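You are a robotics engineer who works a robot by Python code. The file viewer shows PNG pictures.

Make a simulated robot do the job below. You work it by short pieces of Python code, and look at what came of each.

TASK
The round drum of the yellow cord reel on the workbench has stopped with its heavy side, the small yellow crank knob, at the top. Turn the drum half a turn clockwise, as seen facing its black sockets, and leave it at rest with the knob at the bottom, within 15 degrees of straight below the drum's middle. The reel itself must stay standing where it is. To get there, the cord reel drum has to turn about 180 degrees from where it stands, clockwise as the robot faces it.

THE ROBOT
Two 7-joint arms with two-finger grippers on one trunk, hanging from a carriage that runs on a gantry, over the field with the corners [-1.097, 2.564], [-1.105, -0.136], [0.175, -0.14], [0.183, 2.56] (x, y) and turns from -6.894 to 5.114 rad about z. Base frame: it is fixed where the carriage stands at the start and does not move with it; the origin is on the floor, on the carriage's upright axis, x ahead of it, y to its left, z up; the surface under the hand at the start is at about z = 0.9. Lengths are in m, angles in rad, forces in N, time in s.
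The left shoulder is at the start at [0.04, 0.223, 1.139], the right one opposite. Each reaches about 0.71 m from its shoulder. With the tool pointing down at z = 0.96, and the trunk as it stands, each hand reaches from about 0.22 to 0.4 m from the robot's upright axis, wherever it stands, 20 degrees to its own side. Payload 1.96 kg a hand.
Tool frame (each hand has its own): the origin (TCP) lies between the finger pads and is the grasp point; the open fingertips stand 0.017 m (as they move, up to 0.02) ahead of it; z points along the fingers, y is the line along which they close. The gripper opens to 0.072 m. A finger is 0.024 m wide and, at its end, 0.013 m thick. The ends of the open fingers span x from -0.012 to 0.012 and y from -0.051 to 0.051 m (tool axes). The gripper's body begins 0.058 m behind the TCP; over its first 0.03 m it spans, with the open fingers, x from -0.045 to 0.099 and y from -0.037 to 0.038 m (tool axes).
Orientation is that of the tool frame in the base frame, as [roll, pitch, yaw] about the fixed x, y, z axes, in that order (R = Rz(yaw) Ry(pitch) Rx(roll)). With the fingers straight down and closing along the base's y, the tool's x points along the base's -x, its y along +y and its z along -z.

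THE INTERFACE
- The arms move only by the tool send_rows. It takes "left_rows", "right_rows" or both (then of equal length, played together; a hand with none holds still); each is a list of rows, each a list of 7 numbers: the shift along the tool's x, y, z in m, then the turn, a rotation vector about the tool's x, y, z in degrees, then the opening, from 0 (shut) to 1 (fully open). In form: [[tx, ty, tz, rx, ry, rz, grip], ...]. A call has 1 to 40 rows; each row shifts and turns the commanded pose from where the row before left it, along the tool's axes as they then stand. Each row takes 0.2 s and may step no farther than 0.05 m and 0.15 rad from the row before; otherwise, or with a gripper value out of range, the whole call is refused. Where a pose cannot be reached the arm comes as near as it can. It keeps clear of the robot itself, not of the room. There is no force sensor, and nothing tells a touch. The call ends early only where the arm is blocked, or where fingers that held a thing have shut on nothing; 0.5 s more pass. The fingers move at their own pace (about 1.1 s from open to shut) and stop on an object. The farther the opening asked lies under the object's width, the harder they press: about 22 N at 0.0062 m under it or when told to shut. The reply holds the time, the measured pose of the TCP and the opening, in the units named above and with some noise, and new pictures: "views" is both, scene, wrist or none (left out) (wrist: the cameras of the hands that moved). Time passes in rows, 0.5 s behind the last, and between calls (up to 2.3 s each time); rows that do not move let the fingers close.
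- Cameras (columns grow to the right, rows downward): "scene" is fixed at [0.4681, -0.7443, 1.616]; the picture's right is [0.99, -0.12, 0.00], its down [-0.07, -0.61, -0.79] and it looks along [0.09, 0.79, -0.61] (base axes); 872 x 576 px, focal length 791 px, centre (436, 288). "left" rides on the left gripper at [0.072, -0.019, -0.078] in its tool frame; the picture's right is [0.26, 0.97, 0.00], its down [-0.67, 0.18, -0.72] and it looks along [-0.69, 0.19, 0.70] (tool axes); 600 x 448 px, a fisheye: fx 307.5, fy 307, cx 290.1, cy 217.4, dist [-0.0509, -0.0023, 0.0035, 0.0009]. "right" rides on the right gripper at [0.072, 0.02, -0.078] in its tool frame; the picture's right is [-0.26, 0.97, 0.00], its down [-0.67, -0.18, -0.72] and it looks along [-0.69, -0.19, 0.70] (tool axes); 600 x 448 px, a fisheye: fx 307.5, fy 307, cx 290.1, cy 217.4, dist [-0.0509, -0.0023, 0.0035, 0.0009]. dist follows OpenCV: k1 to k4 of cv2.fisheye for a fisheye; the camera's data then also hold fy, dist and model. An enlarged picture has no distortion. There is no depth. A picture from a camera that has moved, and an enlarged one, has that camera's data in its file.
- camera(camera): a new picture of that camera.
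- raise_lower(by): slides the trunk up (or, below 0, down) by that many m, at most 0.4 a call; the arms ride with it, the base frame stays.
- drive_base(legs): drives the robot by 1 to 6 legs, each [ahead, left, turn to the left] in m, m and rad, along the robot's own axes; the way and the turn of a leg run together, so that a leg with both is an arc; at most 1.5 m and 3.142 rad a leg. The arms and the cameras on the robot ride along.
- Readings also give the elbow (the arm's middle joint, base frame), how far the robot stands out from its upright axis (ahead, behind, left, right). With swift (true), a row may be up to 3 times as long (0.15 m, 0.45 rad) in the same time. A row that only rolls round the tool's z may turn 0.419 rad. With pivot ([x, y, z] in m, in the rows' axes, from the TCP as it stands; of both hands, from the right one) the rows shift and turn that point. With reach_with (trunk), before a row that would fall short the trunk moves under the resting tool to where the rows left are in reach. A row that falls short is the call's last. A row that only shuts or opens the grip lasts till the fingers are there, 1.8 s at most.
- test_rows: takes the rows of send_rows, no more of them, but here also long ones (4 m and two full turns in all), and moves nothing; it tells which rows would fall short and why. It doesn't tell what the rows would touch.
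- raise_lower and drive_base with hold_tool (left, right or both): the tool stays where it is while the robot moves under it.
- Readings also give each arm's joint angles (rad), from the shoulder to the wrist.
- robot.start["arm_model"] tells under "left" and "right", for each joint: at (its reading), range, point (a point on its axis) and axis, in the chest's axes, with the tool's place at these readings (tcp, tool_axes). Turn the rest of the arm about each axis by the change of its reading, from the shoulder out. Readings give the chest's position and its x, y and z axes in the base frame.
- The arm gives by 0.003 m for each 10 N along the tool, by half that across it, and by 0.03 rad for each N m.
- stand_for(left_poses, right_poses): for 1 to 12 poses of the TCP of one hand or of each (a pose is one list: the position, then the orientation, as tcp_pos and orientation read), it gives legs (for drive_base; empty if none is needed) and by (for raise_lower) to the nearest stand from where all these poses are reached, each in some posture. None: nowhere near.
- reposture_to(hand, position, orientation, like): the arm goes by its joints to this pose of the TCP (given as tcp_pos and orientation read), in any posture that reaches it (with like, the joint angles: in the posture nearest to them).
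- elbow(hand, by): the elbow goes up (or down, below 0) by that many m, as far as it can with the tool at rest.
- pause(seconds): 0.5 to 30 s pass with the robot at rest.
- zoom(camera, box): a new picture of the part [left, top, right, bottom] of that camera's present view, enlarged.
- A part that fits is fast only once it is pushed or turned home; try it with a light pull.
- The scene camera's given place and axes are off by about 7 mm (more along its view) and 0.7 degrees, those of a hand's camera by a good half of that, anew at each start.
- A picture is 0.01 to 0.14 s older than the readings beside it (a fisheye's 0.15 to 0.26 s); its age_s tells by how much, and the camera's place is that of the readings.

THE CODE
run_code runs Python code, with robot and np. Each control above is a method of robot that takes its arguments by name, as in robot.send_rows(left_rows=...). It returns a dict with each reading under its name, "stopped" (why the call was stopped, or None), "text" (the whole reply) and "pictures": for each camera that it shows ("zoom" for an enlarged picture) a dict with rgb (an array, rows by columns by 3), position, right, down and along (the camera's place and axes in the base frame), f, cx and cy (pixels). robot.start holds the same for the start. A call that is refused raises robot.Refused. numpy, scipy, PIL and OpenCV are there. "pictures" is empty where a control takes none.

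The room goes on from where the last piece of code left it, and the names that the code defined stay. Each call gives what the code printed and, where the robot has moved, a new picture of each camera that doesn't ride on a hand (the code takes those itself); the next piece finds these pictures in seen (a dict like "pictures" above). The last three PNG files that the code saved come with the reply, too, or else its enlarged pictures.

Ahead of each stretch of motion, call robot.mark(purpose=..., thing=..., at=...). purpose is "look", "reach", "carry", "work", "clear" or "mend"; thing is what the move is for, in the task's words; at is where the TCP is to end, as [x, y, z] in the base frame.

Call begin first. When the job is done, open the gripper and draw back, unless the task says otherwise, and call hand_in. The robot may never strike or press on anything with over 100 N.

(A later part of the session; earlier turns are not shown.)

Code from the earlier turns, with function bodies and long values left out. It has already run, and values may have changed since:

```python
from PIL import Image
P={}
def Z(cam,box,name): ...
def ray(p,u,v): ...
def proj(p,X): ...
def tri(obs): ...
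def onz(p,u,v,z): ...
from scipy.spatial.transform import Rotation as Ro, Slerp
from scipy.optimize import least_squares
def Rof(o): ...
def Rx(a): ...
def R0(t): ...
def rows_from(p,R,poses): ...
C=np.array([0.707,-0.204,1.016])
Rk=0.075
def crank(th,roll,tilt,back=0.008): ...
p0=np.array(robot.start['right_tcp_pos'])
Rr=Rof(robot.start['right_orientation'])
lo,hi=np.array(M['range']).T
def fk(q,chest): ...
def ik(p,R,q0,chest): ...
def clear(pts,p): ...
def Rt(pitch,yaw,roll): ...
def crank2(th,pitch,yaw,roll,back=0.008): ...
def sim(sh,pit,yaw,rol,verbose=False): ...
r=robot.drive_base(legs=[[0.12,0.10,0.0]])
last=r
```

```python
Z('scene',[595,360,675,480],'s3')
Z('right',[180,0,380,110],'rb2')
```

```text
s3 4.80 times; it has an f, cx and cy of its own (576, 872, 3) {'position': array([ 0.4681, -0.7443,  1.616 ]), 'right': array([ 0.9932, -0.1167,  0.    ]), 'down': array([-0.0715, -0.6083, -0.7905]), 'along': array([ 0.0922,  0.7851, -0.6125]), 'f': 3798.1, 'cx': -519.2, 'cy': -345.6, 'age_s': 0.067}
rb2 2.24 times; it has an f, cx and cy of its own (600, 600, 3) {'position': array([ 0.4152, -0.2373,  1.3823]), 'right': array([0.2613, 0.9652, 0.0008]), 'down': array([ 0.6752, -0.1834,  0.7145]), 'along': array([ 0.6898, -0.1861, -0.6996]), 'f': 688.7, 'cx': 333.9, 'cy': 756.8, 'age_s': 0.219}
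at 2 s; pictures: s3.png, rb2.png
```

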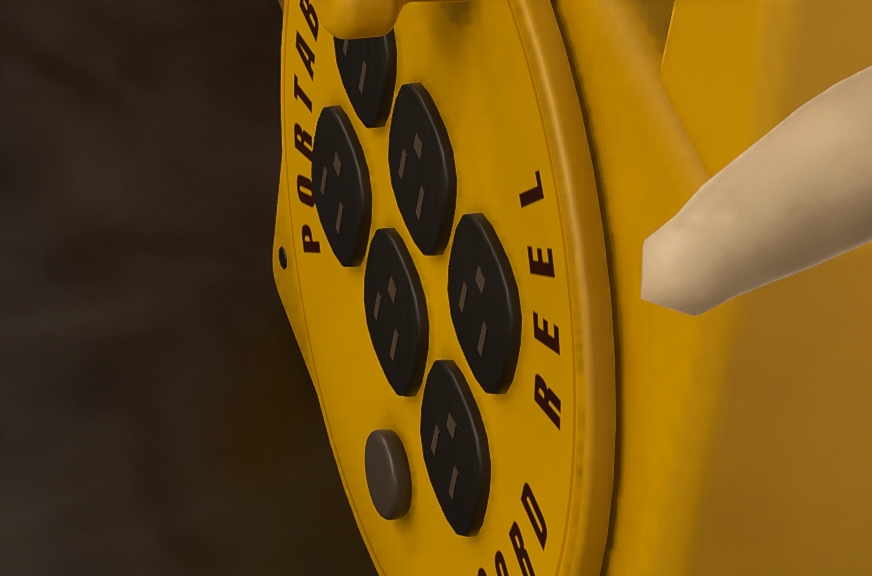

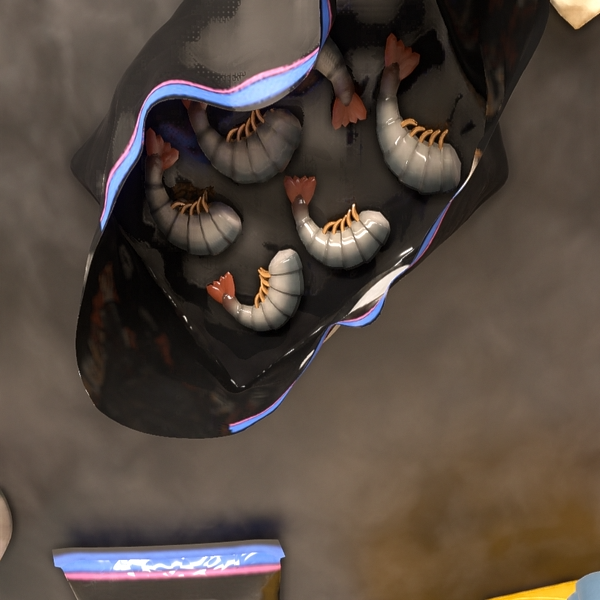

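```python
OBS={
'l2':dict(gUR=(275,257),gUM=(423,274),gUL=(565,292),gLR=(346,149),gLM=(481,168),btn=(495,62),knob=(328,366)),
'r2':dict(gLL=(263,186),gUL=(320,283),BL=(313,26),TL=(587,426),knob=(253,378)),
'l1':dict(TR=(201.5,284),BR=(354.5,108)),
'r1':dict(TR=(96.5,323),BR=(57.5,134)),
'l3':dict(TR=(3.5,347),BR=(297.5,173),BL=(555.5,229),TL=(420,412),gUR=(211,286),gUM=(298,299),gUL=(377.5,312),gLR=(270,242),gLM=(347,254.5),gLL=(420,267),btn=(367,211),knob=(204,325)),
'r3':dict(BR=(86,160),TR=(90,501),gLR=(214.5,248.5),gLM=(330.5,223),gUR=(233.5,330.5),gUM=(358,304.5),btn=(270,156),knob=(389,348)),
's3':dict(BL=(283,258),gLL=(337,163),gLM=(392,290),gLR=(452,426),gUM=(418,145),gUR=(480,280),btn=(381,475)),
's2':dict(knob=(222,258)),
}
def adj(p,x):
    B=np.array([p['right'],p['down'],p['along']]).T
    U,_,Vt=np.linalg.svd(B);B=U@Vt
    B2=B@Ro.from_rotvec(x[3:]).as_matrix()
    q=dict(p);q['position']=p['position']+B@x[:3];q['right'],q['down'],q['along']=B2.T;return q
def BA():
    names=sorted({k for o in OBS.values() for k in o})
    X0=np.array([tri([(n,*o[k]) for n,o in OBS.items() if k in o])[0] for k in names])
    sig=np.r_[[.003]*3,[.006]*3,[.003]*3,[.006]*3,[.005,.005,.008],[.01]*3]
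    def f(x):
        res=list(x[:18]/sig);X=x[18:].reshape(-1,3)
        for n,o in OBS.items():
            i='lrs'.index(n[0]);p=adj(P[n],x[6*i:6*i+6])
            for k,uv in o.items():
                a,d=ray(p,*uv);e=np.cross(d,X[names.index(k)]-a)
                res+=list(e/(0.0008 if k in('knob','btn') else 0.0004))
        return np.array(res)
    r=least_squares(f,np.r_[np.zeros(18),X0.ravel()],x_scale=0.001)
    cov=np.linalg.inv(r.jac.T@r.jac);sd=np.sqrt(np.diag(cov))
    print('cost',r.cost,len(r.fun));print(r.x[:18].reshape(3,6))
    X=dict(zip(names,r.x[18:].reshape(-1,3)))
    for i,k in enumerate(names):print(k,X[k],sd[18+3*i:21+3*i])
    return X,dict(zip('lrs',r.x[:18].reshape(3,6)))
X,CE=BA()
def plane(keys):
    A=np.array([X[k] for k in keys]);m=A.mean(0);n=np.linalg.svd(A-m)[2][2];return m,n*np.sign(n[0])
print(plane(['TL','TR','BL','BR']),plane([k for k in X if k[0]=='g']))
def A_(n): return adj(P[n],CE[n[0]])
def tri2(obs):
    for n,_,_ in obs:P['_'+n]=A_(n)
    return tri([('_'+n,u,v) for n,u,v in obs])
print('bag end',tri2([('sb',705,505),('rb',131,533),('lb',287,551),('rb2',230,428)]))
print('bag bump',tri2([('sb',580,305),('rb',248,464),('rb2',368,322)]))
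print('bag start',tri2([('sb',436,162),('rb',337,384),('rb2',446,206)]))
print('bag left tip',tri2([('sb',297,86),('rb',417,268)]))
```

```text
cost 17.42600416057871 150
[[-0.0007  0.0009  0.003   0.0103  0.0115 -0.0088]
 [-0.0005 -0.0026 -0.0032  0.002  -0.0089 -0.0066]
 [ 0.0034 -0.0018 -0.0068 -0.0028 -0.0075  0.0064]]
BL [ 0.7405 -0.1149  0.9121] [0.0024 0.0028 0.0027]
BR [ 0.7408 -0.2858  0.9113] [0.0025 0.0029 0.0028]
TL [ 0.7411 -0.1074  1.0936] [0.0022 0.0025 0.0025]
TR [ 0.7432 -0.2928  1.092 ] [0.0023 0.0026 0.0026]
btn [ 0.7295 -0.2154  0.9499] [0.0024 0.0028 0.0027]
gLL [ 0.7302 -0.1601  0.9928] [0.0023 0.0027 0.0025]
gLM [ 0.7304 -0.2005  0.9943] [0.0023 0.0027 0.0026]
gLR [ 0.7308 -0.2408  0.9955] [0.0023 0.0027 0.0026]
gUL [ 0.7304 -0.1584  1.0364] [0.0023 0.0026 0.0025]
gUM [ 0.7308 -0.1987  1.0374] [0.0022 0.0026 0.0025]
gUR [ 0.7308 -0.2393  1.0391] [0.0023 0.0026 0.0025]
knob [ 0.706  -0.1965  1.0855] [0.0022 0.0026 0.0025]
(array([ 0.7414, -0.2002,  1.0023]), array([ 0.9999,  0.007 , -0.0084])) (array([ 0.7306, -0.1997,  1.0159]), array([ 1.    ,  0.0062, -0.0037]))
bag end (array([ 0.5352, -0.3339,  0.9903]), [0.0015, 0.0016, 0.003, 0.0023])
bag bump (array([ 0.5075, -0.2477,  0.977 ]), [0.001, 0.0022, 0.0016])
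bag start (array([ 0.4643, -0.2008,  0.9968]), [0.0009, 0.0058, 0.0054])
bag left tip (array([ 0.4162, -0.1523,  0.9844]), [0.0036, 0.0036])
at 2 s; pictures: none, as the robot has not moved
```

```python
import cv2
def rect(p,x0=0.734,cy=-0.2,cz=1.01,half=0.11,n=660):
    s=np.linspace(half,-half,n);Y,Zz=np.meshgrid(cy+s,cz+s)
    W=np.stack([x0-0.006*(Y+0.2)+0.004*(Zz-1.01),Y,Zz],-1)-p['position'];z=W@p['along']
    u=p['cx']+p['f']*(W@p['right'])/z;v=p['cy']+p['f']*(W@p['down'])/z
    return cv2.remap(p['rgb'],u.astype('f4'),v.astype('f4'),cv2.INTER_CUBIC)
from scipy.ndimage import map_coordinates, gaussian_filter
from scipy.optimize import minimize
ims=[]
for n in ['l3','r3','l2','s1']:
    im=rect(A_(n));g=im[...,1].astype(float);g=np.clip(gaussian_filter(g,1.2)-gaussian_filter(g,4),-4,4)
    a=np.linspace(0,2*np.pi,720)
    f=lambda c:map_coordinates(g,[c[1]+c[2]*np.sin(a),c[0]+c[2]*np.cos(a)],order=1).mean()
    best=min(((f((x,y,r_)),x,y,r_) for x in range(320,342,2) for y in range(320,342,2) for r_ in range(262,284,2)))
    c=minimize(f,best[1:],method='Nelder-Mead',options=dict(initial_simplex=np.array(best[1:])+np.r_[np.zeros((1,3)),np.eye(3)])).x;k=0.22/659
    print(n,best[0],-0.2+0.11-c[0]*k,1.01+0.11-c[1]*k,c[2]*k)
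    im=im.copy()
    for t in a[::12]: cv2.circle(im,(int(round(c[0]+c[2]*np.cos(t))),int(round(c[1]+c[2]*np.sin(t)))),1,(0,0,255),-1)
    cv2.drawMarker(im,(int(c[0]),int(c[1])),(255,0,0));ims.append(im)
Image.fromarray(np.vstack([np.hstack(ims[:2]),np.hstack(ims[2:])])).save('rect.png')
```

```text
l3 -3.0644134128750005 -0.20085763427038344 1.0082427302747767 0.09202562994843917
r3 -2.3684062212930117 -0.20047903949806078 1.008352406960468 0.09196885974556292
l2 -2.329732095439715 -0.20012625401082523 1.0083573189914954 0.09196075924930115
s1 -3.6432374845245525 -0.19879304366976563 1.007623716003403 0.09120585251399524
at 2 s; pictures: rect.png
```

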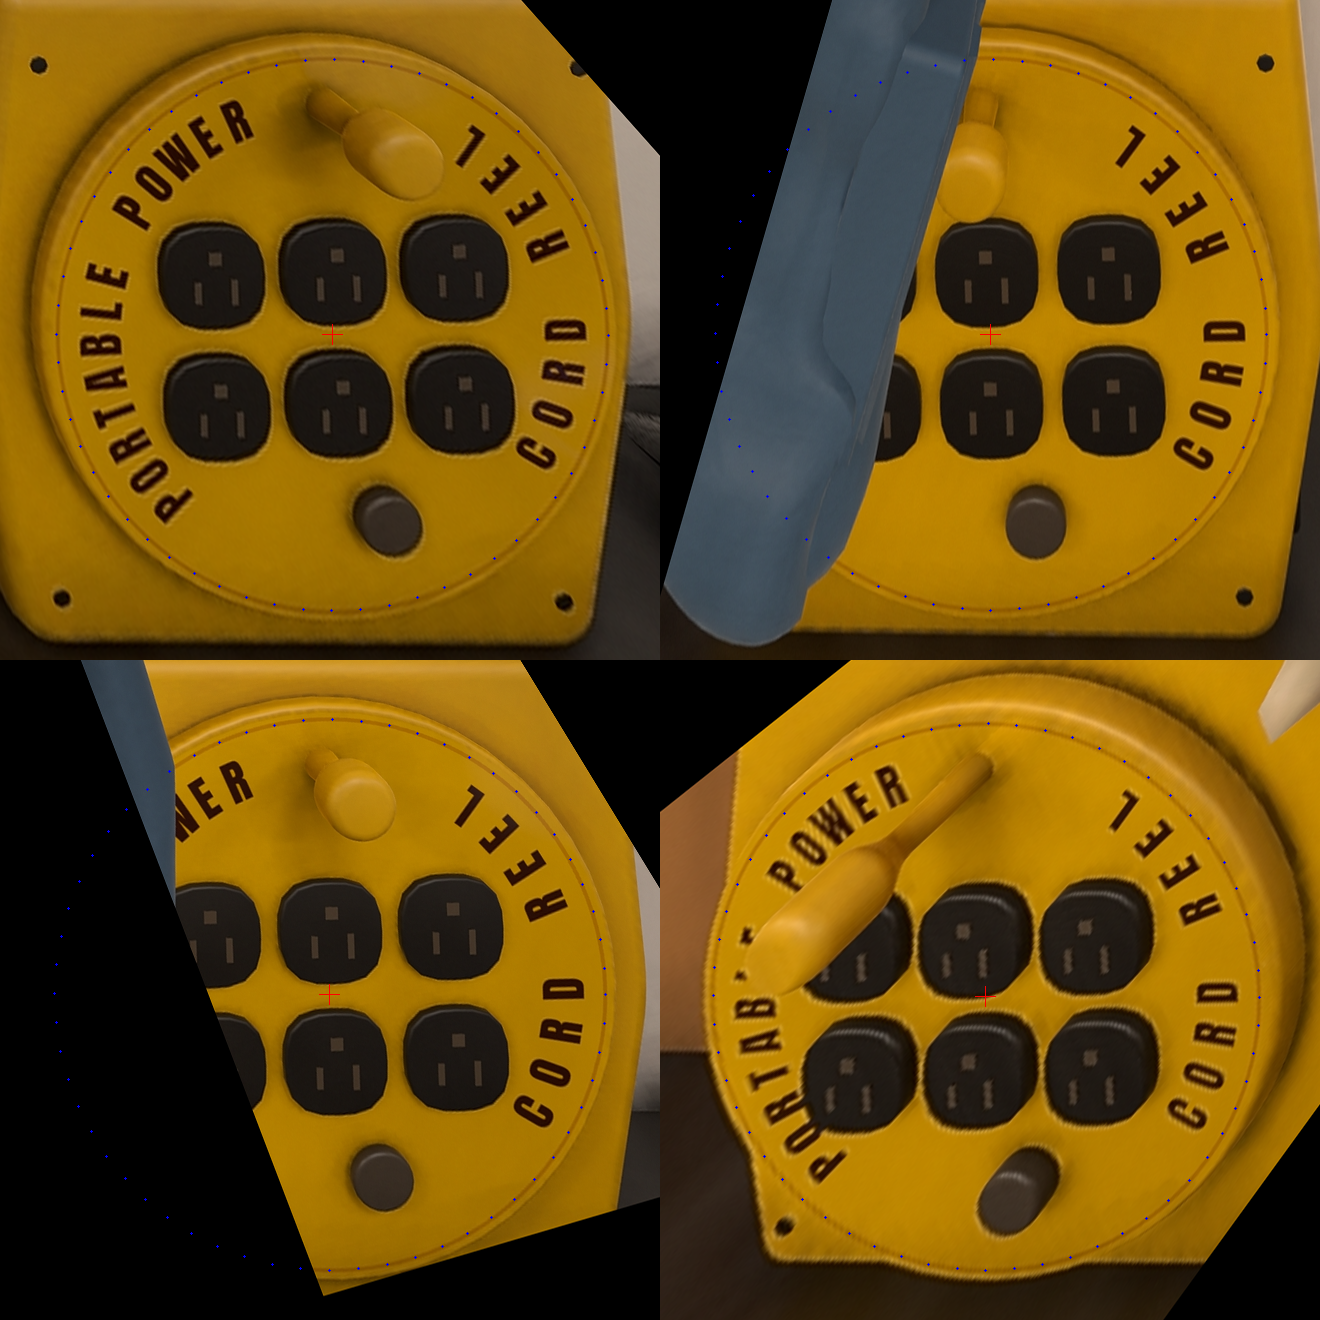

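```python
C=np.array([0.7125,-0.2004,1.0083]);Rk=0.077;face=0.7335
rim=np.array([[0.39,-0.223,0.97],[0.416,-0.152,0.985],[0.47,-0.19,0.987],[0.508,-0.248,0.98],[0.535,-0.334,0.992],[0.51,-0.39,1.0]])
rimd=np.concatenate([np.linspace(rim[i],rim[i+1],20) for i in range(5)])
rimd=np.concatenate([rimd-[0,0,h] for h in (0,.02,.04)])
def cyl(c,a,r_,h):
    d=rimd-c;t=d@a;rad=np.linalg.norm(d-t[:,None]*a,axis=1)
    return np.hypot(np.maximum(np.abs(t)-h,0),np.maximum(rad-r_,0)).min()
tips=np.array([[0.012*np.sin(a)*w,s*y,0.008+0.012*np.cos(a)-dz] for a in np.linspace(-1.5,1.5,11) for s in(-1,1) for y,w,dz in((0.013,1,0),(0.023,0.8,0.0015))])
def sim2(pit,yaw,rol,back,st=None,verbose=True):
    st=st or last
    chest=np.array(st['chest position']);q=np.array(st['right_joint angles']);p_=np.array(st['right_tcp_pos'])
    pa,Ra=crank2(0,pit[0],yaw[0],rol[0],0.07)
    sl=Slerp([0,1],Ro.from_matrix([Rof(st['right_orientation']),Ra]))
    for s in np.linspace(0,1,12)[1:]: q,e=ik(p_+(pa-p_)*s,sl(s).as_matrix(),q,chest)
    print(pit,yaw,rol,'pre',q)
    for s in np.linspace(0,1,9):
        I=lambda a:np.interp(s,np.linspace(0,1,len(a)),a)
        p,R=crank2(180*s,I(pit),I(yaw),I(rol),back);q,e=ik(p,R,q,chest);pts=fk(q,chest)[2]
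        l=(pts[5]-pts[4]);l/=np.linalg.norm(l);a6=np.cross(l,R[:,2]);a6/=np.linalg.norm(a6);a5=np.cross(a6,l)
        b=min(cyl(pts[5],a6,.038,.045),cyl(pts[4],a5,.038,.05),cyl(p-0.11*R[:,2],R[:,2],.047,.04))
        print(round(180*s),np.round(q,2),'bag %.3f'%b,'tip %.4f'%(face-(p+tips@R.T)[:,0].max()),'cam %.3f'%(face-max((p+R@[0.099,y,-0.06])[0] for y in(0,.04))),'low %.3f'%min((p+R@[x,y,-0.058])[2] for x in(-.045,.099) for y in(-.038,.038)),np.round(pts[3],2))
sim2((18,18,18,24,33),(0,0,-12,-22,-12),(0,165),0.009)
sim2((15,15,20,28,35),(0,0,-8,-14,-8),(0,165),0.009)
sim2((15,15,18,26,33),(0,0,-4,-18,-15),(0,165),0.009)
```

```text
(18, 18, 18, 24, 33) (0, 0, -12, -22, -12) (0, 165) pre [ 2.5917 -0.1146 -0.49    2.0041 -0.5598  0.6139 -0.1135]
0 [ 2.41 -0.07 -0.43  1.72 -0.43  0.55  0.01] bag 0.121 tip 0.0100 cam 0.117 low 1.012 [ 0.35 -0.11  1.32]
22 [ 2.41  0.09 -0.39  1.68 -0.45  0.51  0.21] bag 0.109 tip 0.0086 cam 0.111 low 0.999 [ 0.35 -0.16  1.32]
45 [ 2.38  0.25 -0.33  1.64 -0.46  0.49  0.41] bag 0.084 tip 0.0071 cam 0.101 low 0.989 [ 0.35 -0.2   1.3 ]
68 [ 2.35  0.37 -0.18  1.64 -0.27  0.55  0.73] bag 0.059 tip 0.0046 cam 0.079 low 0.982 [ 0.35 -0.22  1.29]
90 [ 2.26  0.48  0.02  1.63 -0.06  0.64  1.05] bag 0.033 tip 0.0046 cam 0.056 low 0.981 [ 0.36 -0.24  1.27]
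112 [2.15 0.57 0.25 1.59 0.17 0.67 1.4 ] bag 0.022 tip 0.0058 cam 0.036 low 0.959 [ 0.36 -0.26  1.24]
135 [2.01 0.6  0.52 1.54 0.43 0.72 1.8 ] bag 0.028 tip 0.0086 cam 0.024 low 0.929 [ 0.37 -0.26  1.21]
158 [1.94 0.66 0.64 1.53 0.41 0.66 2.  ] bag 0.032 tip 0.0095 cam 0.024 low 0.918 [ 0.37 -0.27  1.2 ]
180 [1.89 0.68 0.78 1.53 0.46 0.59 2.25] bag 0.045 tip 0.0090 cam 0.021 low 0.923 [ 0.37 -0.27  1.19]
(15, 15, 20, 28, 35) (0, 0, -8, -14, -8) (0, 165) pre [ 2.5626 -0.109  -0.4943  2.0221 -0.5877  0.7087 -0.1425]
0 [ 2.4  -0.07 -0.42  1.74 -0.43  0.63 -0.  ] bag 0.114 tip 0.0100 cam 0.113 low 1.007 [ 0.36 -0.12  1.31]
22 [ 2.4   0.1  -0.38  1.7  -0.47  0.59  0.18] bag 0.099 tip 0.0088 cam 0.108 low 0.994 [ 0.35 -0.16  1.31]
45 [ 2.37  0.27 -0.33  1.64 -0.5   0.56  0.38] bag 0.074 tip 0.0079 cam 0.100 low 0.984 [ 0.35 -0.2   1.3 ]
68 [ 2.34  0.38 -0.2   1.63 -0.34  0.54  0.68] bag 0.055 tip 0.0051 cam 0.083 low 0.981 [ 0.35 -0.23  1.29]
90 [ 2.28  0.49 -0.04  1.61 -0.17  0.55  0.99] bag 0.035 tip 0.0040 cam 0.062 low 0.984 [ 0.35 -0.25  1.27]
112 [2.2  0.56 0.14 1.58 0.01 0.54 1.33] bag 0.024 tip 0.0042 cam 0.042 low 0.963 [ 0.36 -0.26  1.25]
135 [2.1  0.6  0.35 1.55 0.22 0.55 1.69] bag 0.024 tip 0.0064 cam 0.025 low 0.935 [ 0.36 -0.26  1.23]
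158 [2.02 0.64 0.49 1.54 0.27 0.51 1.96] bag 0.029 tip 0.0081 cam 0.021 low 0.922 [ 0.37 -0.27  1.21]
180 [1.96 0.65 0.64 1.53 0.37 0.47 2.25] bag 0.043 tip 0.0097 cam 0.019 low 0.926 [ 0.37 -0.27  1.2 ]
(15, 15, 18, 26, 33) (0, 0, -4, -18, -15) (0, 165) pre [ 2.5626 -0.109  -0.4943  2.0221 -0.5877  0.7087 -0.1425]
0 [ 2.4  -0.07 -0.42  1.74 -0.43  0.63 -0.  ] bag 0.114 tip 0.0100 cam 0.113 low 1.007 [ 0.36 -0.12  1.31]
22 [ 2.4   0.1  -0.38  1.7  -0.47  0.59  0.18] bag 0.099 tip 0.0088 cam 0.108 low 0.994 [ 0.35 -0.16  1.31]
45 [ 2.37  0.27 -0.33  1.64 -0.5   0.56  0.38] bag 0.074 tip 0.0079 cam 0.100 low 0.984 [ 0.35 -0.2   1.3 ]
68 [ 2.33  0.4  -0.22  1.61 -0.42  0.53  0.63] bag 0.051 tip 0.0058 cam 0.087 low 0.980 [ 0.35 -0.23  1.28]
90 [ 2.26  0.51 -0.09  1.59 -0.33  0.54  0.9 ] bag 0.026 tip 0.0047 cam 0.071 low 0.981 [ 0.35 -0.25  1.26]
112 [ 2.18  0.58  0.15  1.59 -0.02  0.59  1.3 ] bag 0.018 tip 0.0048 cam 0.045 low 0.960 [ 0.36 -0.26  1.24]
135 [2.06 0.6  0.43 1.55 0.32 0.64 1.74] bag 0.025 tip 0.0078 cam 0.025 low 0.932 [ 0.37 -0.26  1.22]
158 [1.97 0.63 0.59 1.53 0.4  0.62 2.03] bag 0.033 tip 0.0093 cam 0.022 low 0.919 [ 0.37 -0.26  1.2 ]
180 [1.9  0.64 0.77 1.52 0.52 0.6  2.35] bag 0.049 tip 0.0084 cam 0.020 low 0.923 [ 0.38 -0.26  1.19]
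at 2 s; pictures: none, as the robot has not moved
```

```python
th0=-2.6
p_=np.array(last['right_tcp_pos']);R_=Rof(last['right_orientation'])
pa,Ra=crank2(th0,18,0,0,0.055)
sl=Slerp([0,1],Ro.from_matrix([R_,Ra]))
def ease(n,k=2):
    v=np.ones(n);v[:k]=(np.arange(k)+1)/(k+1);v[-k:]=v[:k][::-1];return np.clip(np.cumsum(v)/v.sum(),0,1)
ctrl=pa-0.06*Ra[:,2]
poses=[((1-s)**2*p_+2*s*(1-s)*ctrl+s*s*pa,sl(s).as_matrix(),1-0.42*s) for s in ease(12)]
rows=rows_from(p_,R_,poses);print(np.round(rows,3))
t=robot.test_rows(right_rows=rows)['text'];print(t)
if t.startswith('every'):
    robot.mark(purpose='reach',thing='crank knob of the cord reel drum',at=pa.tolist())
    last=robot.send_rows(right_rows=rows,views='wrist');print(last['text']);cmd=(pa,Ra)
    P['w1']=robot.camera(camera='right')['pictures']['right'];Image.fromarray(P['w1']['rgb']).save('right.png');print(pa)
```

```text
[[-0.008  0.004  0.012 -0.002 -2.4   -0.     0.986]
 [-0.014  0.007  0.023 -0.003 -4.8   -0.001  0.958]
 [-0.017  0.01   0.034 -0.005 -7.2   -0.001  0.916]
 [-0.013  0.009  0.032 -0.005 -7.2   -0.001  0.874]
 [-0.009  0.007  0.03  -0.005 -7.2   -0.001  0.832]
 [-0.005  0.006  0.028 -0.005 -7.2   -0.001  0.79 ]
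 [-0.003  0.005  0.025 -0.005 -7.2   -0.001  0.748]
 [-0.001  0.004  0.022 -0.005 -7.2   -0.001  0.706]
 [-0.     0.003  0.019 -0.005 -7.2   -0.001  0.664]
 [ 0.     0.002  0.016 -0.005 -7.2   -0.001  0.622]
 [ 0.     0.001  0.009 -0.003 -4.8   -0.001  0.594]
 [-0.     0.     0.004 -0.002 -2.4   -0.     0.58 ]]
every row is in reach
t: 4.6
left_tcp_pos: [0.4877, 0.1218, 1.2269]
left_orientation: [3.141, -0.001, 3.141]
left_width: 0.072
left_joint angles: [2.847, -0.213, 0.609, 1.21, 0.52, -1.569, 0.12]
left_elbow: [0.2554, 0.2528, 1.3721]
right_tcp_pos: [0.6595, -0.1993, 1.104]
right_orientation: [3.132, 1.258, 3.132]
right_width: 0.042
right_joint angles: [2.616, 0.052, -0.325, 1.951, -0.394, 0.567, -0.197]
right_elbow: [0.3146, -0.1454, 1.3487]
right joints allow a turn about the tool's z of: [3.84, -1.92]
trunk travel left (down, up): [-0.542, 0.298]
robot x, y, heading: [0.1214, 0.099, -0.001]
stands out: [0.562, 0.094, 0.283, 0.349]
chest position: [0.1209, 0.1001, 1.1394]
chest axes: [[1.0, 0.0001, 0.0], [-0.0001, 1.0, 0.0], [0.0, 0.0, 1.0]]
[ 0.6602 -0.1969  1.1022]
at 5 s; pictures: scene, right.png
```

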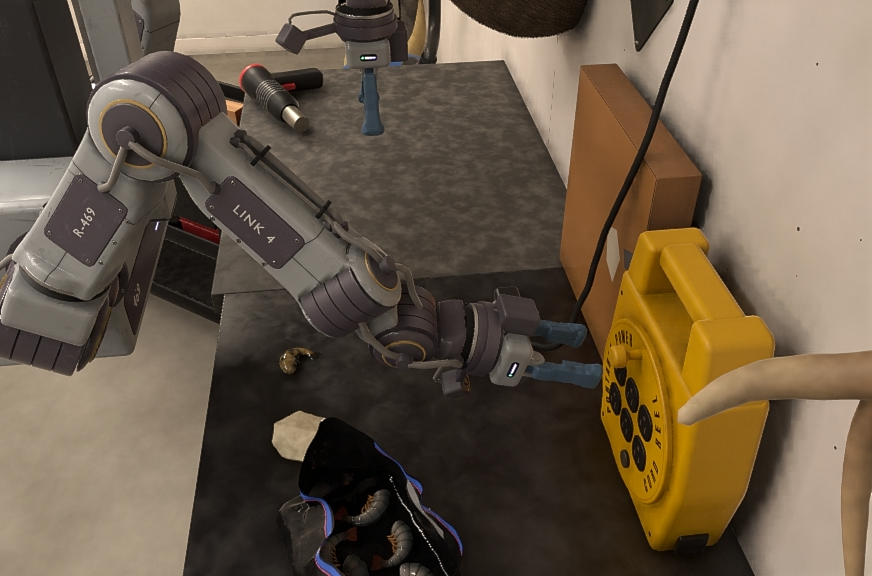

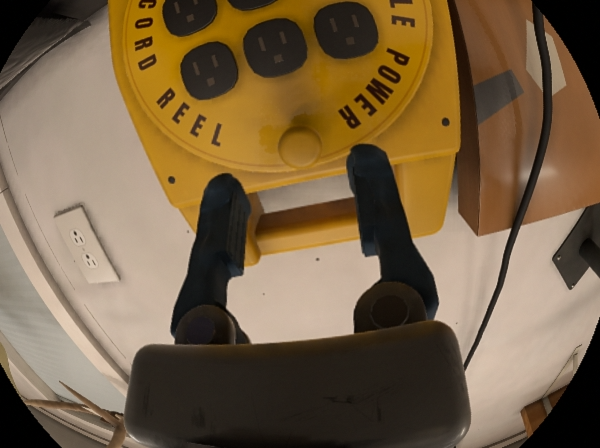

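```python
Z('right',[150,0,460,230],'r4')
Z('scene',[510,300,660,400],'s4')
for k in X: print(k,proj(A_('r4'),X[k]).round(1),proj(A_('s4'),X[k]).round(1))
p_=np.array(last['right_tcp_pos']);R_=Rof(last['right_orientation'])
for s in(-1,1): print(proj(A_('s4'),p_+R_@[0,s*0.026,0.019]),proj(A_('r4'),p_+R_@[0,s*0.026,0.019]))
print(fk(np.array(last['right_joint angles']),np.array(last['chest position']))[0])
```

```text
r4 1.31 times; it has an f, cx and cy of its own (600, 600, 3) {'position': array([ 0.5634, -0.1806,  1.0595]), 'right': array([0.0768, 0.9648, 0.2517]), 'down': array([-0.4741, -0.1868,  0.8605]), 'along': array([ 0.8772, -0.1854,  0.4429]), 'f': 402.8, 'cx': 261.1, 'cy': 507.4, 'age_s': 0.242}
s4 5.76 times; it has an f, cx and cy of its own (576, 872, 3) {'position': array([ 0.4681, -0.7443,  1.616 ]), 'right': array([ 0.9932, -0.1167,  0.    ]), 'down': array([-0.0715, -0.6083, -0.7905]), 'along': array([ 0.0922,  0.7851, -0.6125]), 'f': 4557.7, 'cx': -422.2, 'cy': -69.1, 'age_s': 0.09}
BL [ 472.5 -584.7] [539.9 655.3]
BR [-170.8 -162.9] [ 806.5 1353.7]
TL [501.1 343.6] [648.7 -46.8]
TR [ 89.9 438.1] [1018.2  694.3]
btn [  89.7 -107. ] [657.6 915.2]
gLL [324.4  31.7] [604.6 542. ]
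gLM [195.7  92.1] [670.9 693.3]
gLR [ 83.9 143.8] [743.1 857.3]
gUL [352.8 209.4] [633.1 369.1]
gUM [239.4 249.5] [703.1 519.6]
gUR [138.4 287.3] [777.6 681.3]
knob [273.  396.4] [598.2 324.8]
[490.6666 401.7771] [189.6506 476.5332]
[409.4171 194.0613] [353.5428 442.5343]
[ 0.6599 -0.1984  1.1037]
at 5 s; pictures: r4.png, s4.png
```

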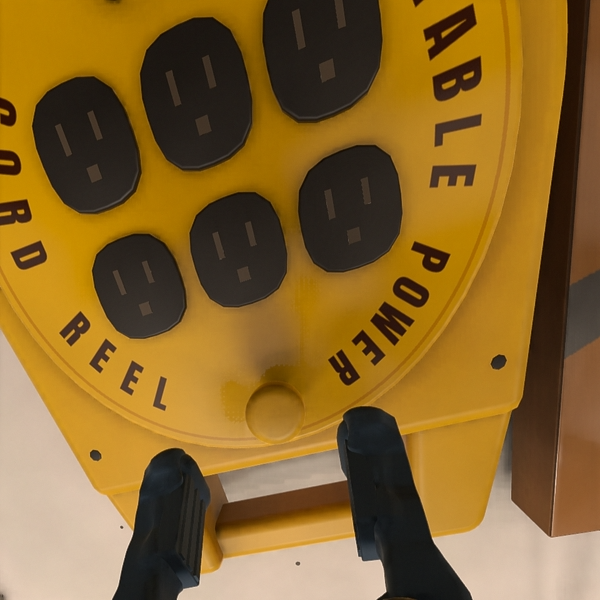

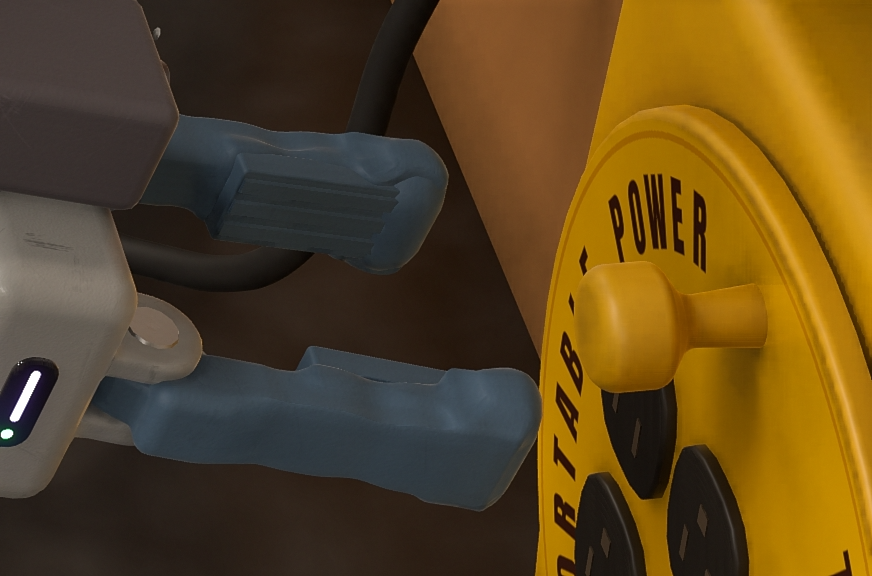

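```python
OBS['r4']=dict(TL=(498.5,362),TR=(95.5,455),gLL=(327,70),gLM=(204,125),gLR=(95,173),gUL=(353.5,234.5),gUM=(243.5,274),gUR=(145.5,308.5),knob=(274,415))
EXTRA=[('s4',(517,430),p_+R_@[0,-0.028,0.0185]),('s4',(432,222),p_+R_@[0,0.028,0.0185])]
def BA(extra=True):
    names=sorted({k for o in OBS.values() for k in o})
    X0=np.array([tri([(n,*o[k]) for n,o in OBS.items() if k in o])[0] for k in names])
    sig=np.r_[[.003]*3,[.006]*3,[.003]*3,[.006]*3,[.005,.005,.008],[.01]*3]
    grp={'l1':0,'l2':0,'r1':1,'r2':1,'l3':2,'r3':3,'r4':4}
    def f(x):
        res=list(x[:18]/sig);V=x[18:48].reshape(5,6);res+=list((V/np.r_[[.0005]*3,[.0015]*3]).ravel());X=x[48:].reshape(-1,3)
        for n,o in OBS.items():
            i='lrs'.index(n[0]);p=adj(P[n],x[6*i:6*i+6]+(V[grp[n]] if n in grp else 0))
            for k,uv in o.items():
                a,d=ray(p,*uv);res+=list(np.cross(d,X[names.index(k)]-a)/(0.0007 if k in('knob','btn') else 0.0003))
        if extra:
          for n,uv,W in EXTRA:
            i='lrs'.index(n[0]);a,d=ray(adj(P[n],x[6*i:6*i+6]),*uv);res+=list(np.cross(d,W-a)/0.0015)
        return np.array(res)
    r=least_squares(f,np.r_[np.zeros(48),X0.ravel()],x_scale=0.001)
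    sd=np.sqrt(np.diag(np.linalg.inv(r.jac.T@r.jac)))
    print('cost',r.cost,len(r.fun));print(r.x[:48].reshape(-1,6))
    X=dict(zip(names,r.x[48:].reshape(-1,3)))
    for i,k in enumerate(names):print(k,X[k],sd[48+3*i:51+3*i])
    return X,dict(zip('lrs',r.x[:18].reshape(3,6)))
Xold=X
for e in(False,True):
    X,CE=BA(e)
    print(plane(['TL','TR','BL','BR']),plane([k for k in X if k[0]=='g']))
    for s in(-1,1): print(proj(A_('s4'),p_+R_@[0,s*0.028,0.0185]),proj(A_('r4'),p_+R_@[0,s*0.028,0.0185]))
```

```text
cost 19.63965483224541 207
[[ 0.      0.0011 -0.0005 -0.0025  0.0036 -0.0055]
 [-0.0017 -0.0002 -0.0048 -0.001  -0.0061 -0.0042]
 [-0.0006 -0.0025  0.      0.0021 -0.002   0.0076]
 [ 0.0002 -0.0002  0.0002  0.0002  0.0016  0.0002]
 [ 0.0002  0.      0.0001 -0.001   0.0008  0.    ]
 [-0.0002  0.0002 -0.0002 -0.0004 -0.0014 -0.0005]
 [-0.0002  0.0001 -0.0001  0.0003 -0.0008 -0.0004]
 [-0.0001 -0.0001 -0.0001  0.0006 -0.0004  0.0001]]
BL [ 0.7386 -0.1163  0.9227] [0.0017 0.0023 0.0022]
BR [ 0.7377 -0.2856  0.9221] [0.0017 0.0024 0.0023]
TL [ 0.7382 -0.1093  1.1021] [0.0012 0.0022 0.0015]
TR [ 0.738  -0.2929  1.1013] [0.0012 0.0023 0.0016]
btn [ 0.7268 -0.2159  0.9599] [0.0016 0.0024 0.0021]
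gLL [ 0.7278 -0.1614  1.0022] [0.0014 0.0023 0.0018]
gLM [ 0.7276 -0.2014  1.0037] [0.0014 0.0023 0.0018]
gLR [ 0.7276 -0.2413  1.0051] [0.0014 0.0023 0.0018]
gUL [ 0.728  -0.1599  1.0451] [0.0013 0.0022 0.0017]
gUM [ 0.7277 -0.1999  1.0464] [0.0013 0.0023 0.0017]
gUR [ 0.7274 -0.24    1.048 ] [0.0013 0.0023 0.0017]
knob [ 0.7031 -0.198   1.0935] [0.0012 0.0022 0.0016]
(array([ 0.7381, -0.201 ,  1.012 ]), array([ 1.    , -0.0028,  0.0001])) (array([ 0.7277, -0.2007,  1.0251]), array([ 1.    , -0.0047, -0.0005]))
[499.2617 439.5094] [186.9465 470.8342]
[408.9762 213.5267] [361.9857 433.6757]
cost 22.707354075411555 213
[[ 0.0011  0.0011 -0.0013  0.0005  0.0043 -0.0051]
 [-0.001   0.0001 -0.0062  0.0024 -0.0068 -0.005 ]
 [-0.0018 -0.0028 -0.0017  0.0017 -0.0037  0.0064]
 [ 0.0003 -0.0002  0.0001  0.0002  0.0015  0.0001]
 [ 0.0002  0.      0.0001 -0.0009  0.0008  0.0001]
 [-0.0002  0.0002 -0.0002 -0.0001 -0.0012 -0.0004]
 [-0.0002 -0.0001 -0.      0.0006 -0.0008 -0.0005]
 [-0.      0.0001 -0.0002  0.0005 -0.0004  0.0001]]
BL [ 0.7366 -0.1154  0.922 ] [0.0013 0.0017 0.0018]
BR [ 0.7358 -0.2848  0.9213] [0.0014 0.0015 0.002 ]
TL [ 0.7369 -0.1084  1.1014] [0.0009 0.0016 0.0012]
TR [ 0.7367 -0.2921  1.1006] [0.001  0.0014 0.0014]
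btn [ 0.725  -0.2151  0.9592] [0.0013 0.0016 0.0017]
gLL [ 0.726  -0.1605  1.0017] [0.0011 0.0016 0.0015]
gLM [ 0.7259 -0.2005  1.0031] [0.0011 0.0015 0.0015]
gLR [ 0.726  -0.2404  1.0044] [0.0011 0.0015 0.0015]
gUL [ 0.7264 -0.159   1.0445] [0.001  0.0015 0.0014]
gUM [ 0.7261 -0.199   1.0458] [0.001  0.0015 0.0014]
gUR [ 0.7258 -0.2392  1.0474] [0.001  0.0015 0.0014]
knob [ 0.7016 -0.1971  1.093 ] [0.001  0.0015 0.0013]
(array([ 0.7365, -0.2001,  1.0113]), array([ 1.    , -0.0026, -0.0035])) (array([ 0.726 , -0.1998,  1.0245]), array([ 1.    , -0.0037, -0.0035]))
[511.6804 440.0413] [185.8739 471.6424]
[421.5407 214.328 ] [358.7697 435.0157]
at 5 s; pictures: none, as the robot has not moved
```

```python
C=np.array([0.7085,-0.201,1.0168]);Rk=0.0765;face=0.7295
p_=np.array([0.6597,-0.199,1.1039]);R_=Ra
pg,Rg=crank2(th0,18,0,0,0.009)
poses=[(p_+(pg-p_)*s,Rg,0.58-0.14*s) for s in ease(5)]
rows=rows_from(p_,R_,poses)
robot.mark(purpose='reach',thing='crank knob of the cord reel drum',at=pg.tolist())
last=robot.send_rows(right_rows=rows);print(last['text'],pg)
Z('right',[190,80,410,260],'r5')
Z('scene',[540,300,690,400],'s5')
```

```text
t: 5.9
left_tcp_pos: [0.4877, 0.1218, 1.2269]
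left_orientation: [3.141, -0.001, 3.141]
left_width: 0.072
left_joint angles: [2.847, -0.213, 0.609, 1.21, 0.52, -1.569, 0.12]
left_elbow: [0.2554, 0.2528, 1.3721]
right_tcp_pos: [0.6994, -0.1959, 1.0962]
right_orientation: [3.129, 1.258, 3.13]
right_width: 0.0319
right_joint angles: [2.496, 0.058, -0.278, 1.761, -0.328, 0.513, -0.122]
right_elbow: [0.3392, -0.1466, 1.329]
right joints allow a turn about the tool's z of: [4.014, -3.316]
trunk travel left (down, up): [-0.542, 0.298]
robot x, y, heading: [0.1214, 0.099, -0.001]
stands out: [0.602, 0.094, 0.283, 0.341]
chest position: [0.1209, 0.1002, 1.1394]
chest axes: [[1.0, 0.0001, 0.0], [-0.0001, 1.0, 0.0], [0.0, 0.0, 1.0]] [ 0.6999 -0.1975  1.096 ]
r5 2.37 times; it has an f, cx and cy of its own (600, 600, 3) {'position': array([ 0.6042, -0.1784,  1.051 ]), 'right': array([0.0788, 0.9641, 0.2534]), 'down': array([-0.4736, -0.1875,  0.8606]), 'along': array([ 0.8772, -0.1878,  0.4418]), 'f': 727.5, 'cx': 269.6, 'cy': 435.4, 'age_s': 0.224}
s5 5.76 times; it has an f, cx and cy of its own (576, 872, 3) {'position': array([ 0.4681, -0.7443,  1.616 ]), 'right': array([ 0.9932, -0.1167,  0.    ]), 'down': array([-0.0715, -0.6083, -0.7905]), 'along': array([ 0.0922,  0.7851, -0.6125]), 'f': 4557.7, 'cx': -595.0, 'cy': -69.1, 'age_s': 0.105}
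at 6 s; pictures: scene, r5.png, s5.png
```

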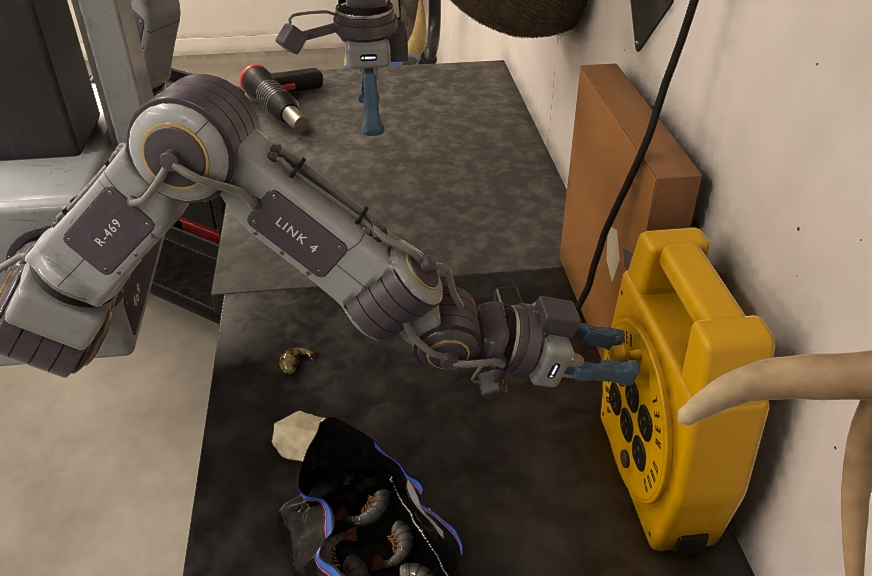

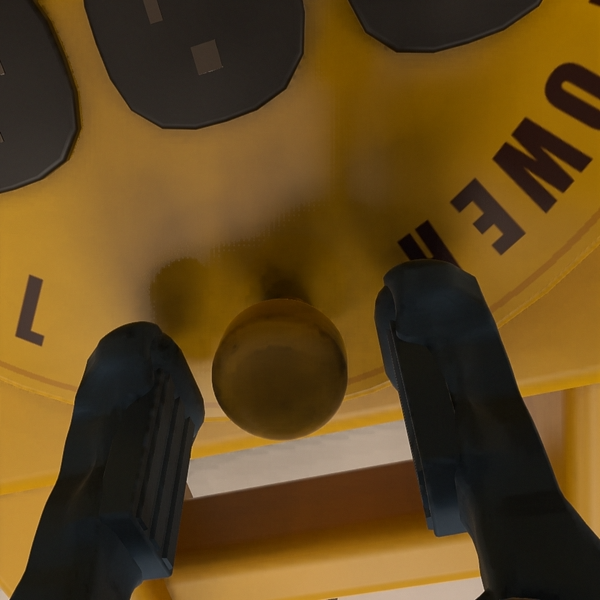

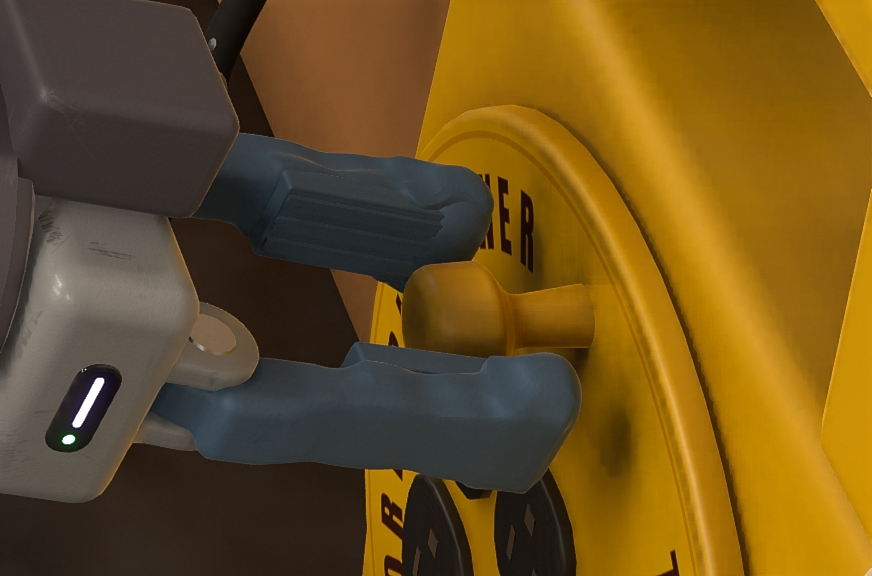

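```python
G=0.26
robot.mark(purpose='reach',thing='crank knob of the cord reel drum',at=pg.tolist())
last=robot.send_rows(right_rows=[[0,-0.0015,0.0003,0,0,0,0.34],[0,0,0,0,0,0,G]]);print(last['text'])
Z('right',[190,80,410,260],'r6')
Z('scene',[540,300,690,400],'s6')
```

```text
t: 6.7
left_tcp_pos: [0.4878, 0.1219, 1.2269]
left_orientation: [3.141, -0.001, 3.141]
left_width: 0.072
left_joint angles: [2.847, -0.213, 0.609, 1.21, 0.52, -1.569, 0.12]
left_elbow: [0.2554, 0.2528, 1.3721]
right_tcp_pos: [0.6992, -0.1953, 1.0966]
right_orientation: [3.127, 1.258, 3.13]
right_width: 0.0211
right_joint angles: [2.492, 0.061, -0.279, 1.754, -0.332, 0.511, -0.124]
right_elbow: [0.339, -0.144, 1.3328]
right joints allow a turn about the tool's z of: [4.014, -3.316]
trunk travel left (down, up): [-0.542, 0.298]
robot x, y, heading: [0.1214, 0.099, -0.001]
stands out: [0.603, 0.094, 0.283, 0.343]
chest position: [0.1209, 0.1002, 1.1394]
chest axes: [[1.0, 0.0001, 0.0], [-0.0001, 1.0, 0.0], [0.0, 0.0, 1.0]]
r6 2.37 times; it has an f, cx and cy of its own (600, 600, 3) {'position': array([ 0.604 , -0.1791,  1.0515]), 'right': array([0.0788, 0.9635, 0.2559]), 'down': array([-0.474 , -0.1896,  0.8598]), 'along': array([ 0.877 , -0.1891,  0.4418]), 'f': 727.5, 'cx': 269.6, 'cy': 435.4, 'age_s': 0.223}
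s6 5.76 times; it has an f, cx and cy of its own (576, 872, 3) {'position': array([ 0.4681, -0.7443,  1.616 ]), 'right': array([ 0.9932, -0.1167,  0.    ]), 'down': array([-0.0715, -0.6083, -0.7905]), 'along': array([ 0.0922,  0.7851, -0.6125]), 'f': 4557.7, 'cx': -595.0, 'cy': -69.1, 'age_s': 0.105}
at 7 s; pictures: scene, r6.png, s6.png
```

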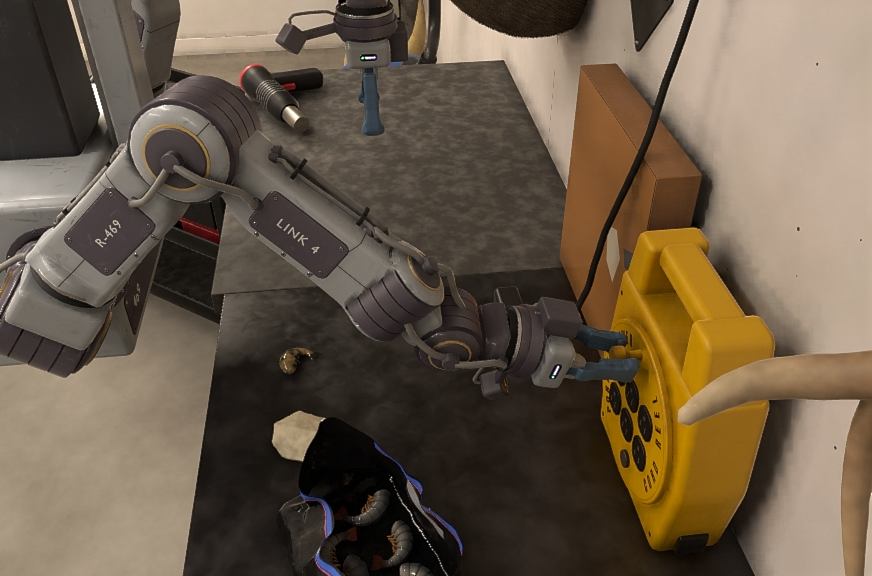

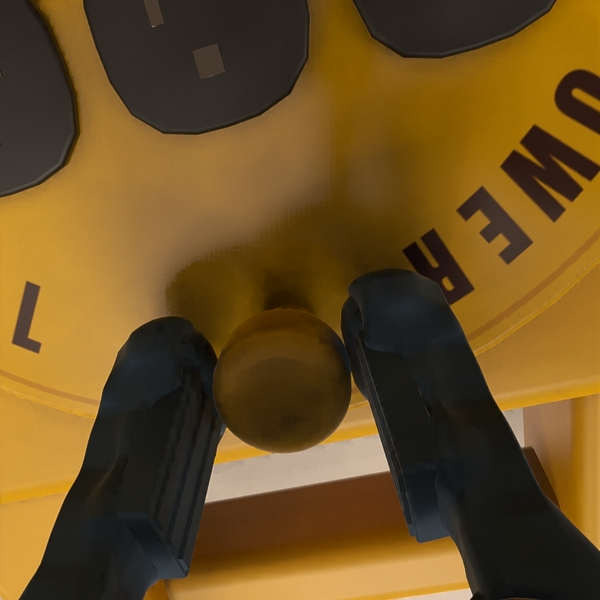

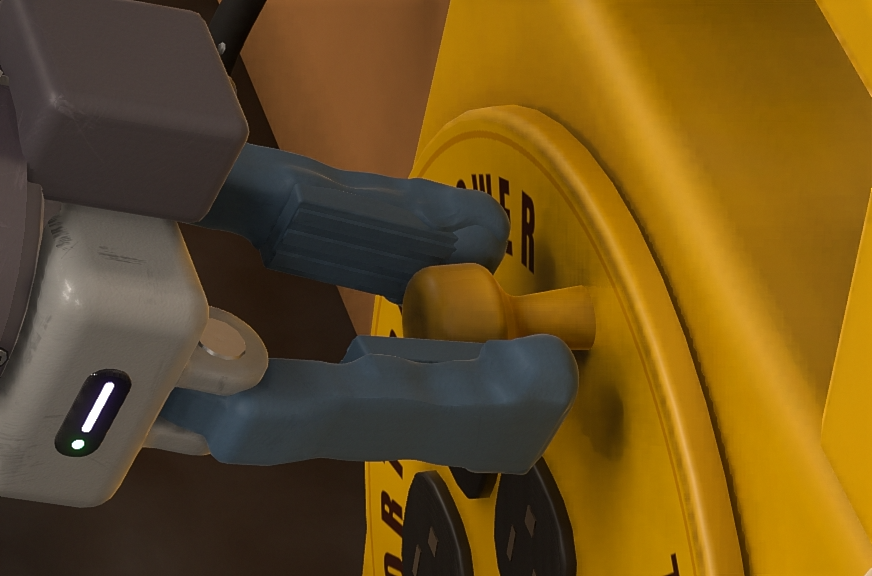

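```python
from scipy.interpolate import PchipInterpolator as PC
ks=np.linspace(0,1,5);fp=PC(ks,[18,18,21,27,32]);fy=PC(ks,[0,-1,-11,-16,-11])
def path(s): return crank2(th0+(180-th0)*s,float(fp(s)),float(fy(s)),172*s,0.009)
for s in np.linspace(0,1,9):
    p,R=path(s);print(round(s,2),p,'tip %.4f'%(face-(p+tips@R.T)[:,0].max()),'wrist-bag %.3f'%np.linalg.norm(rimd-(p-0.173*R[:,2]),axis=1).min())
S1=0.44
posesA=[(*path(S1*s),G) for s in ease(12)]
posesB=[(*path(S1+(1-S1)*s),G) for s in ease(16)]
rowsA=rows_from(pg,Rg,posesA);rowsB=rows_from(*path(S1),posesB)
print(np.linalg.norm(np.array(rowsA+rowsB)[:,3:6],axis=1))
t=robot.test_rows(right_rows=rowsA+rowsB)['text'];print(t)
if t.startswith('every'):
    robot.mark(purpose='work',thing='cord reel drum, by its crank knob',at=path(S1)[0].tolist())
    last=robot.send_rows(right_rows=rowsA);print(last['text'],path(S1)[0])
    Z('right',[190,80,410,260],'r7')
    Z('scene',[540,350,720,480],'s7')
```

```text
0.0 [ 0.6999 -0.1975  1.096 ] tip 0.0100 wrist-bag 0.173
0.12 [ 0.6999 -0.2274  1.0914] tip 0.0085 wrist-bag 0.167
0.25 [ 0.6999 -0.2531  1.0755] tip 0.0067 wrist-bag 0.148
0.38 [ 0.7   -0.27   1.051] tip 0.0044 wrist-bag 0.127
0.5 [ 0.7003 -0.2759  1.0218] tip 0.0039 wrist-bag 0.107
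0.62 [ 0.7005 -0.2701  0.9924] tip 0.0052 wrist-bag 0.092
0.75 [ 0.7008 -0.2535  0.9674] tip 0.0079 wrist-bag 0.087
0.88 [ 0.7009 -0.2287  0.9507] tip 0.0097 wrist-bag 0.089
1.0 [ 0.701  -0.1995  0.9451] tip 0.0084 wrist-bag 0.098
[2.5239 5.0552 7.6004 7.6203 7.6387 7.6554 7.6905 8.0157 8.3785 8.5888
 5.7457 2.8554 2.5769 5.0773 7.4087 7.4104 7.4236 7.3894 7.3042 7.1679
 6.9882 6.8468 6.7297 6.6139 6.4996 6.3875 4.1974 2.0808]
every row is in reach
t: 9.7
left_tcp_pos: [0.4879, 0.1218, 1.2269]
left_orientation: [3.141, -0.001, 3.141]
left_width: 0.072
left_joint angles: [2.847, -0.213, 0.609, 1.21, 0.52, -1.569, 0.12]
left_elbow: [0.2554, 0.2528, 1.3721]
right_tcp_pos: [0.7013, -0.2756, 1.0358]
right_orientation: [1.933, 0.232, 1.507]
right_width: 0.0187
right_joint angles: [2.37, 0.55, 0.03, 1.655, -0.07, 0.513, 0.829]
right_elbow: [0.3334, -0.2564, 1.2777]
right joints allow a turn about the tool's z of: [2.793, -5.061]
trunk travel left (down, up): [-0.542, 0.298]
robot x, y, heading: [0.1214, 0.099, -0.001]
stands out: [0.608, 0.094, 0.283, 0.42]
chest position: [0.1211, 0.1002, 1.1394]
chest axes: [[1.0, 0.0001, 0.0002], [-0.0001, 1.0, 0.0], [-0.0002, 0.0, 1.0]] [ 0.7001 -0.2745  1.0361]
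r7 2.37 times; it has an f, cx and cy of its own (600, 600, 3) {'position': array([ 0.6403, -0.1913,  1.0644]), 'right': array([ 0.3363, -0.0692,  0.9392]), 'down': array([-0.7747, -0.5874,  0.2342]), 'along': array([ 0.5355, -0.8063, -0.2512]), 'f': 727.5, 'cx': 269.6, 'cy': 435.4, 'age_s': 0.22}
s7 4.43 times; it has an f, cx and cy of its own (576, 872, 3) {'position': array([ 0.4681, -0.7443,  1.616 ]), 'right': array([ 0.9932, -0.1167,  0.    ]), 'down': array([-0.0715, -0.6083, -0.7905]), 'along': array([ 0.0922,  0.7851, -0.6125]), 'f': 3506.0, 'cx': -423.6, 'cy': -274.7, 'age_s': 0.068}
at 10 s; pictures: scene, r7.png, s7.png
```

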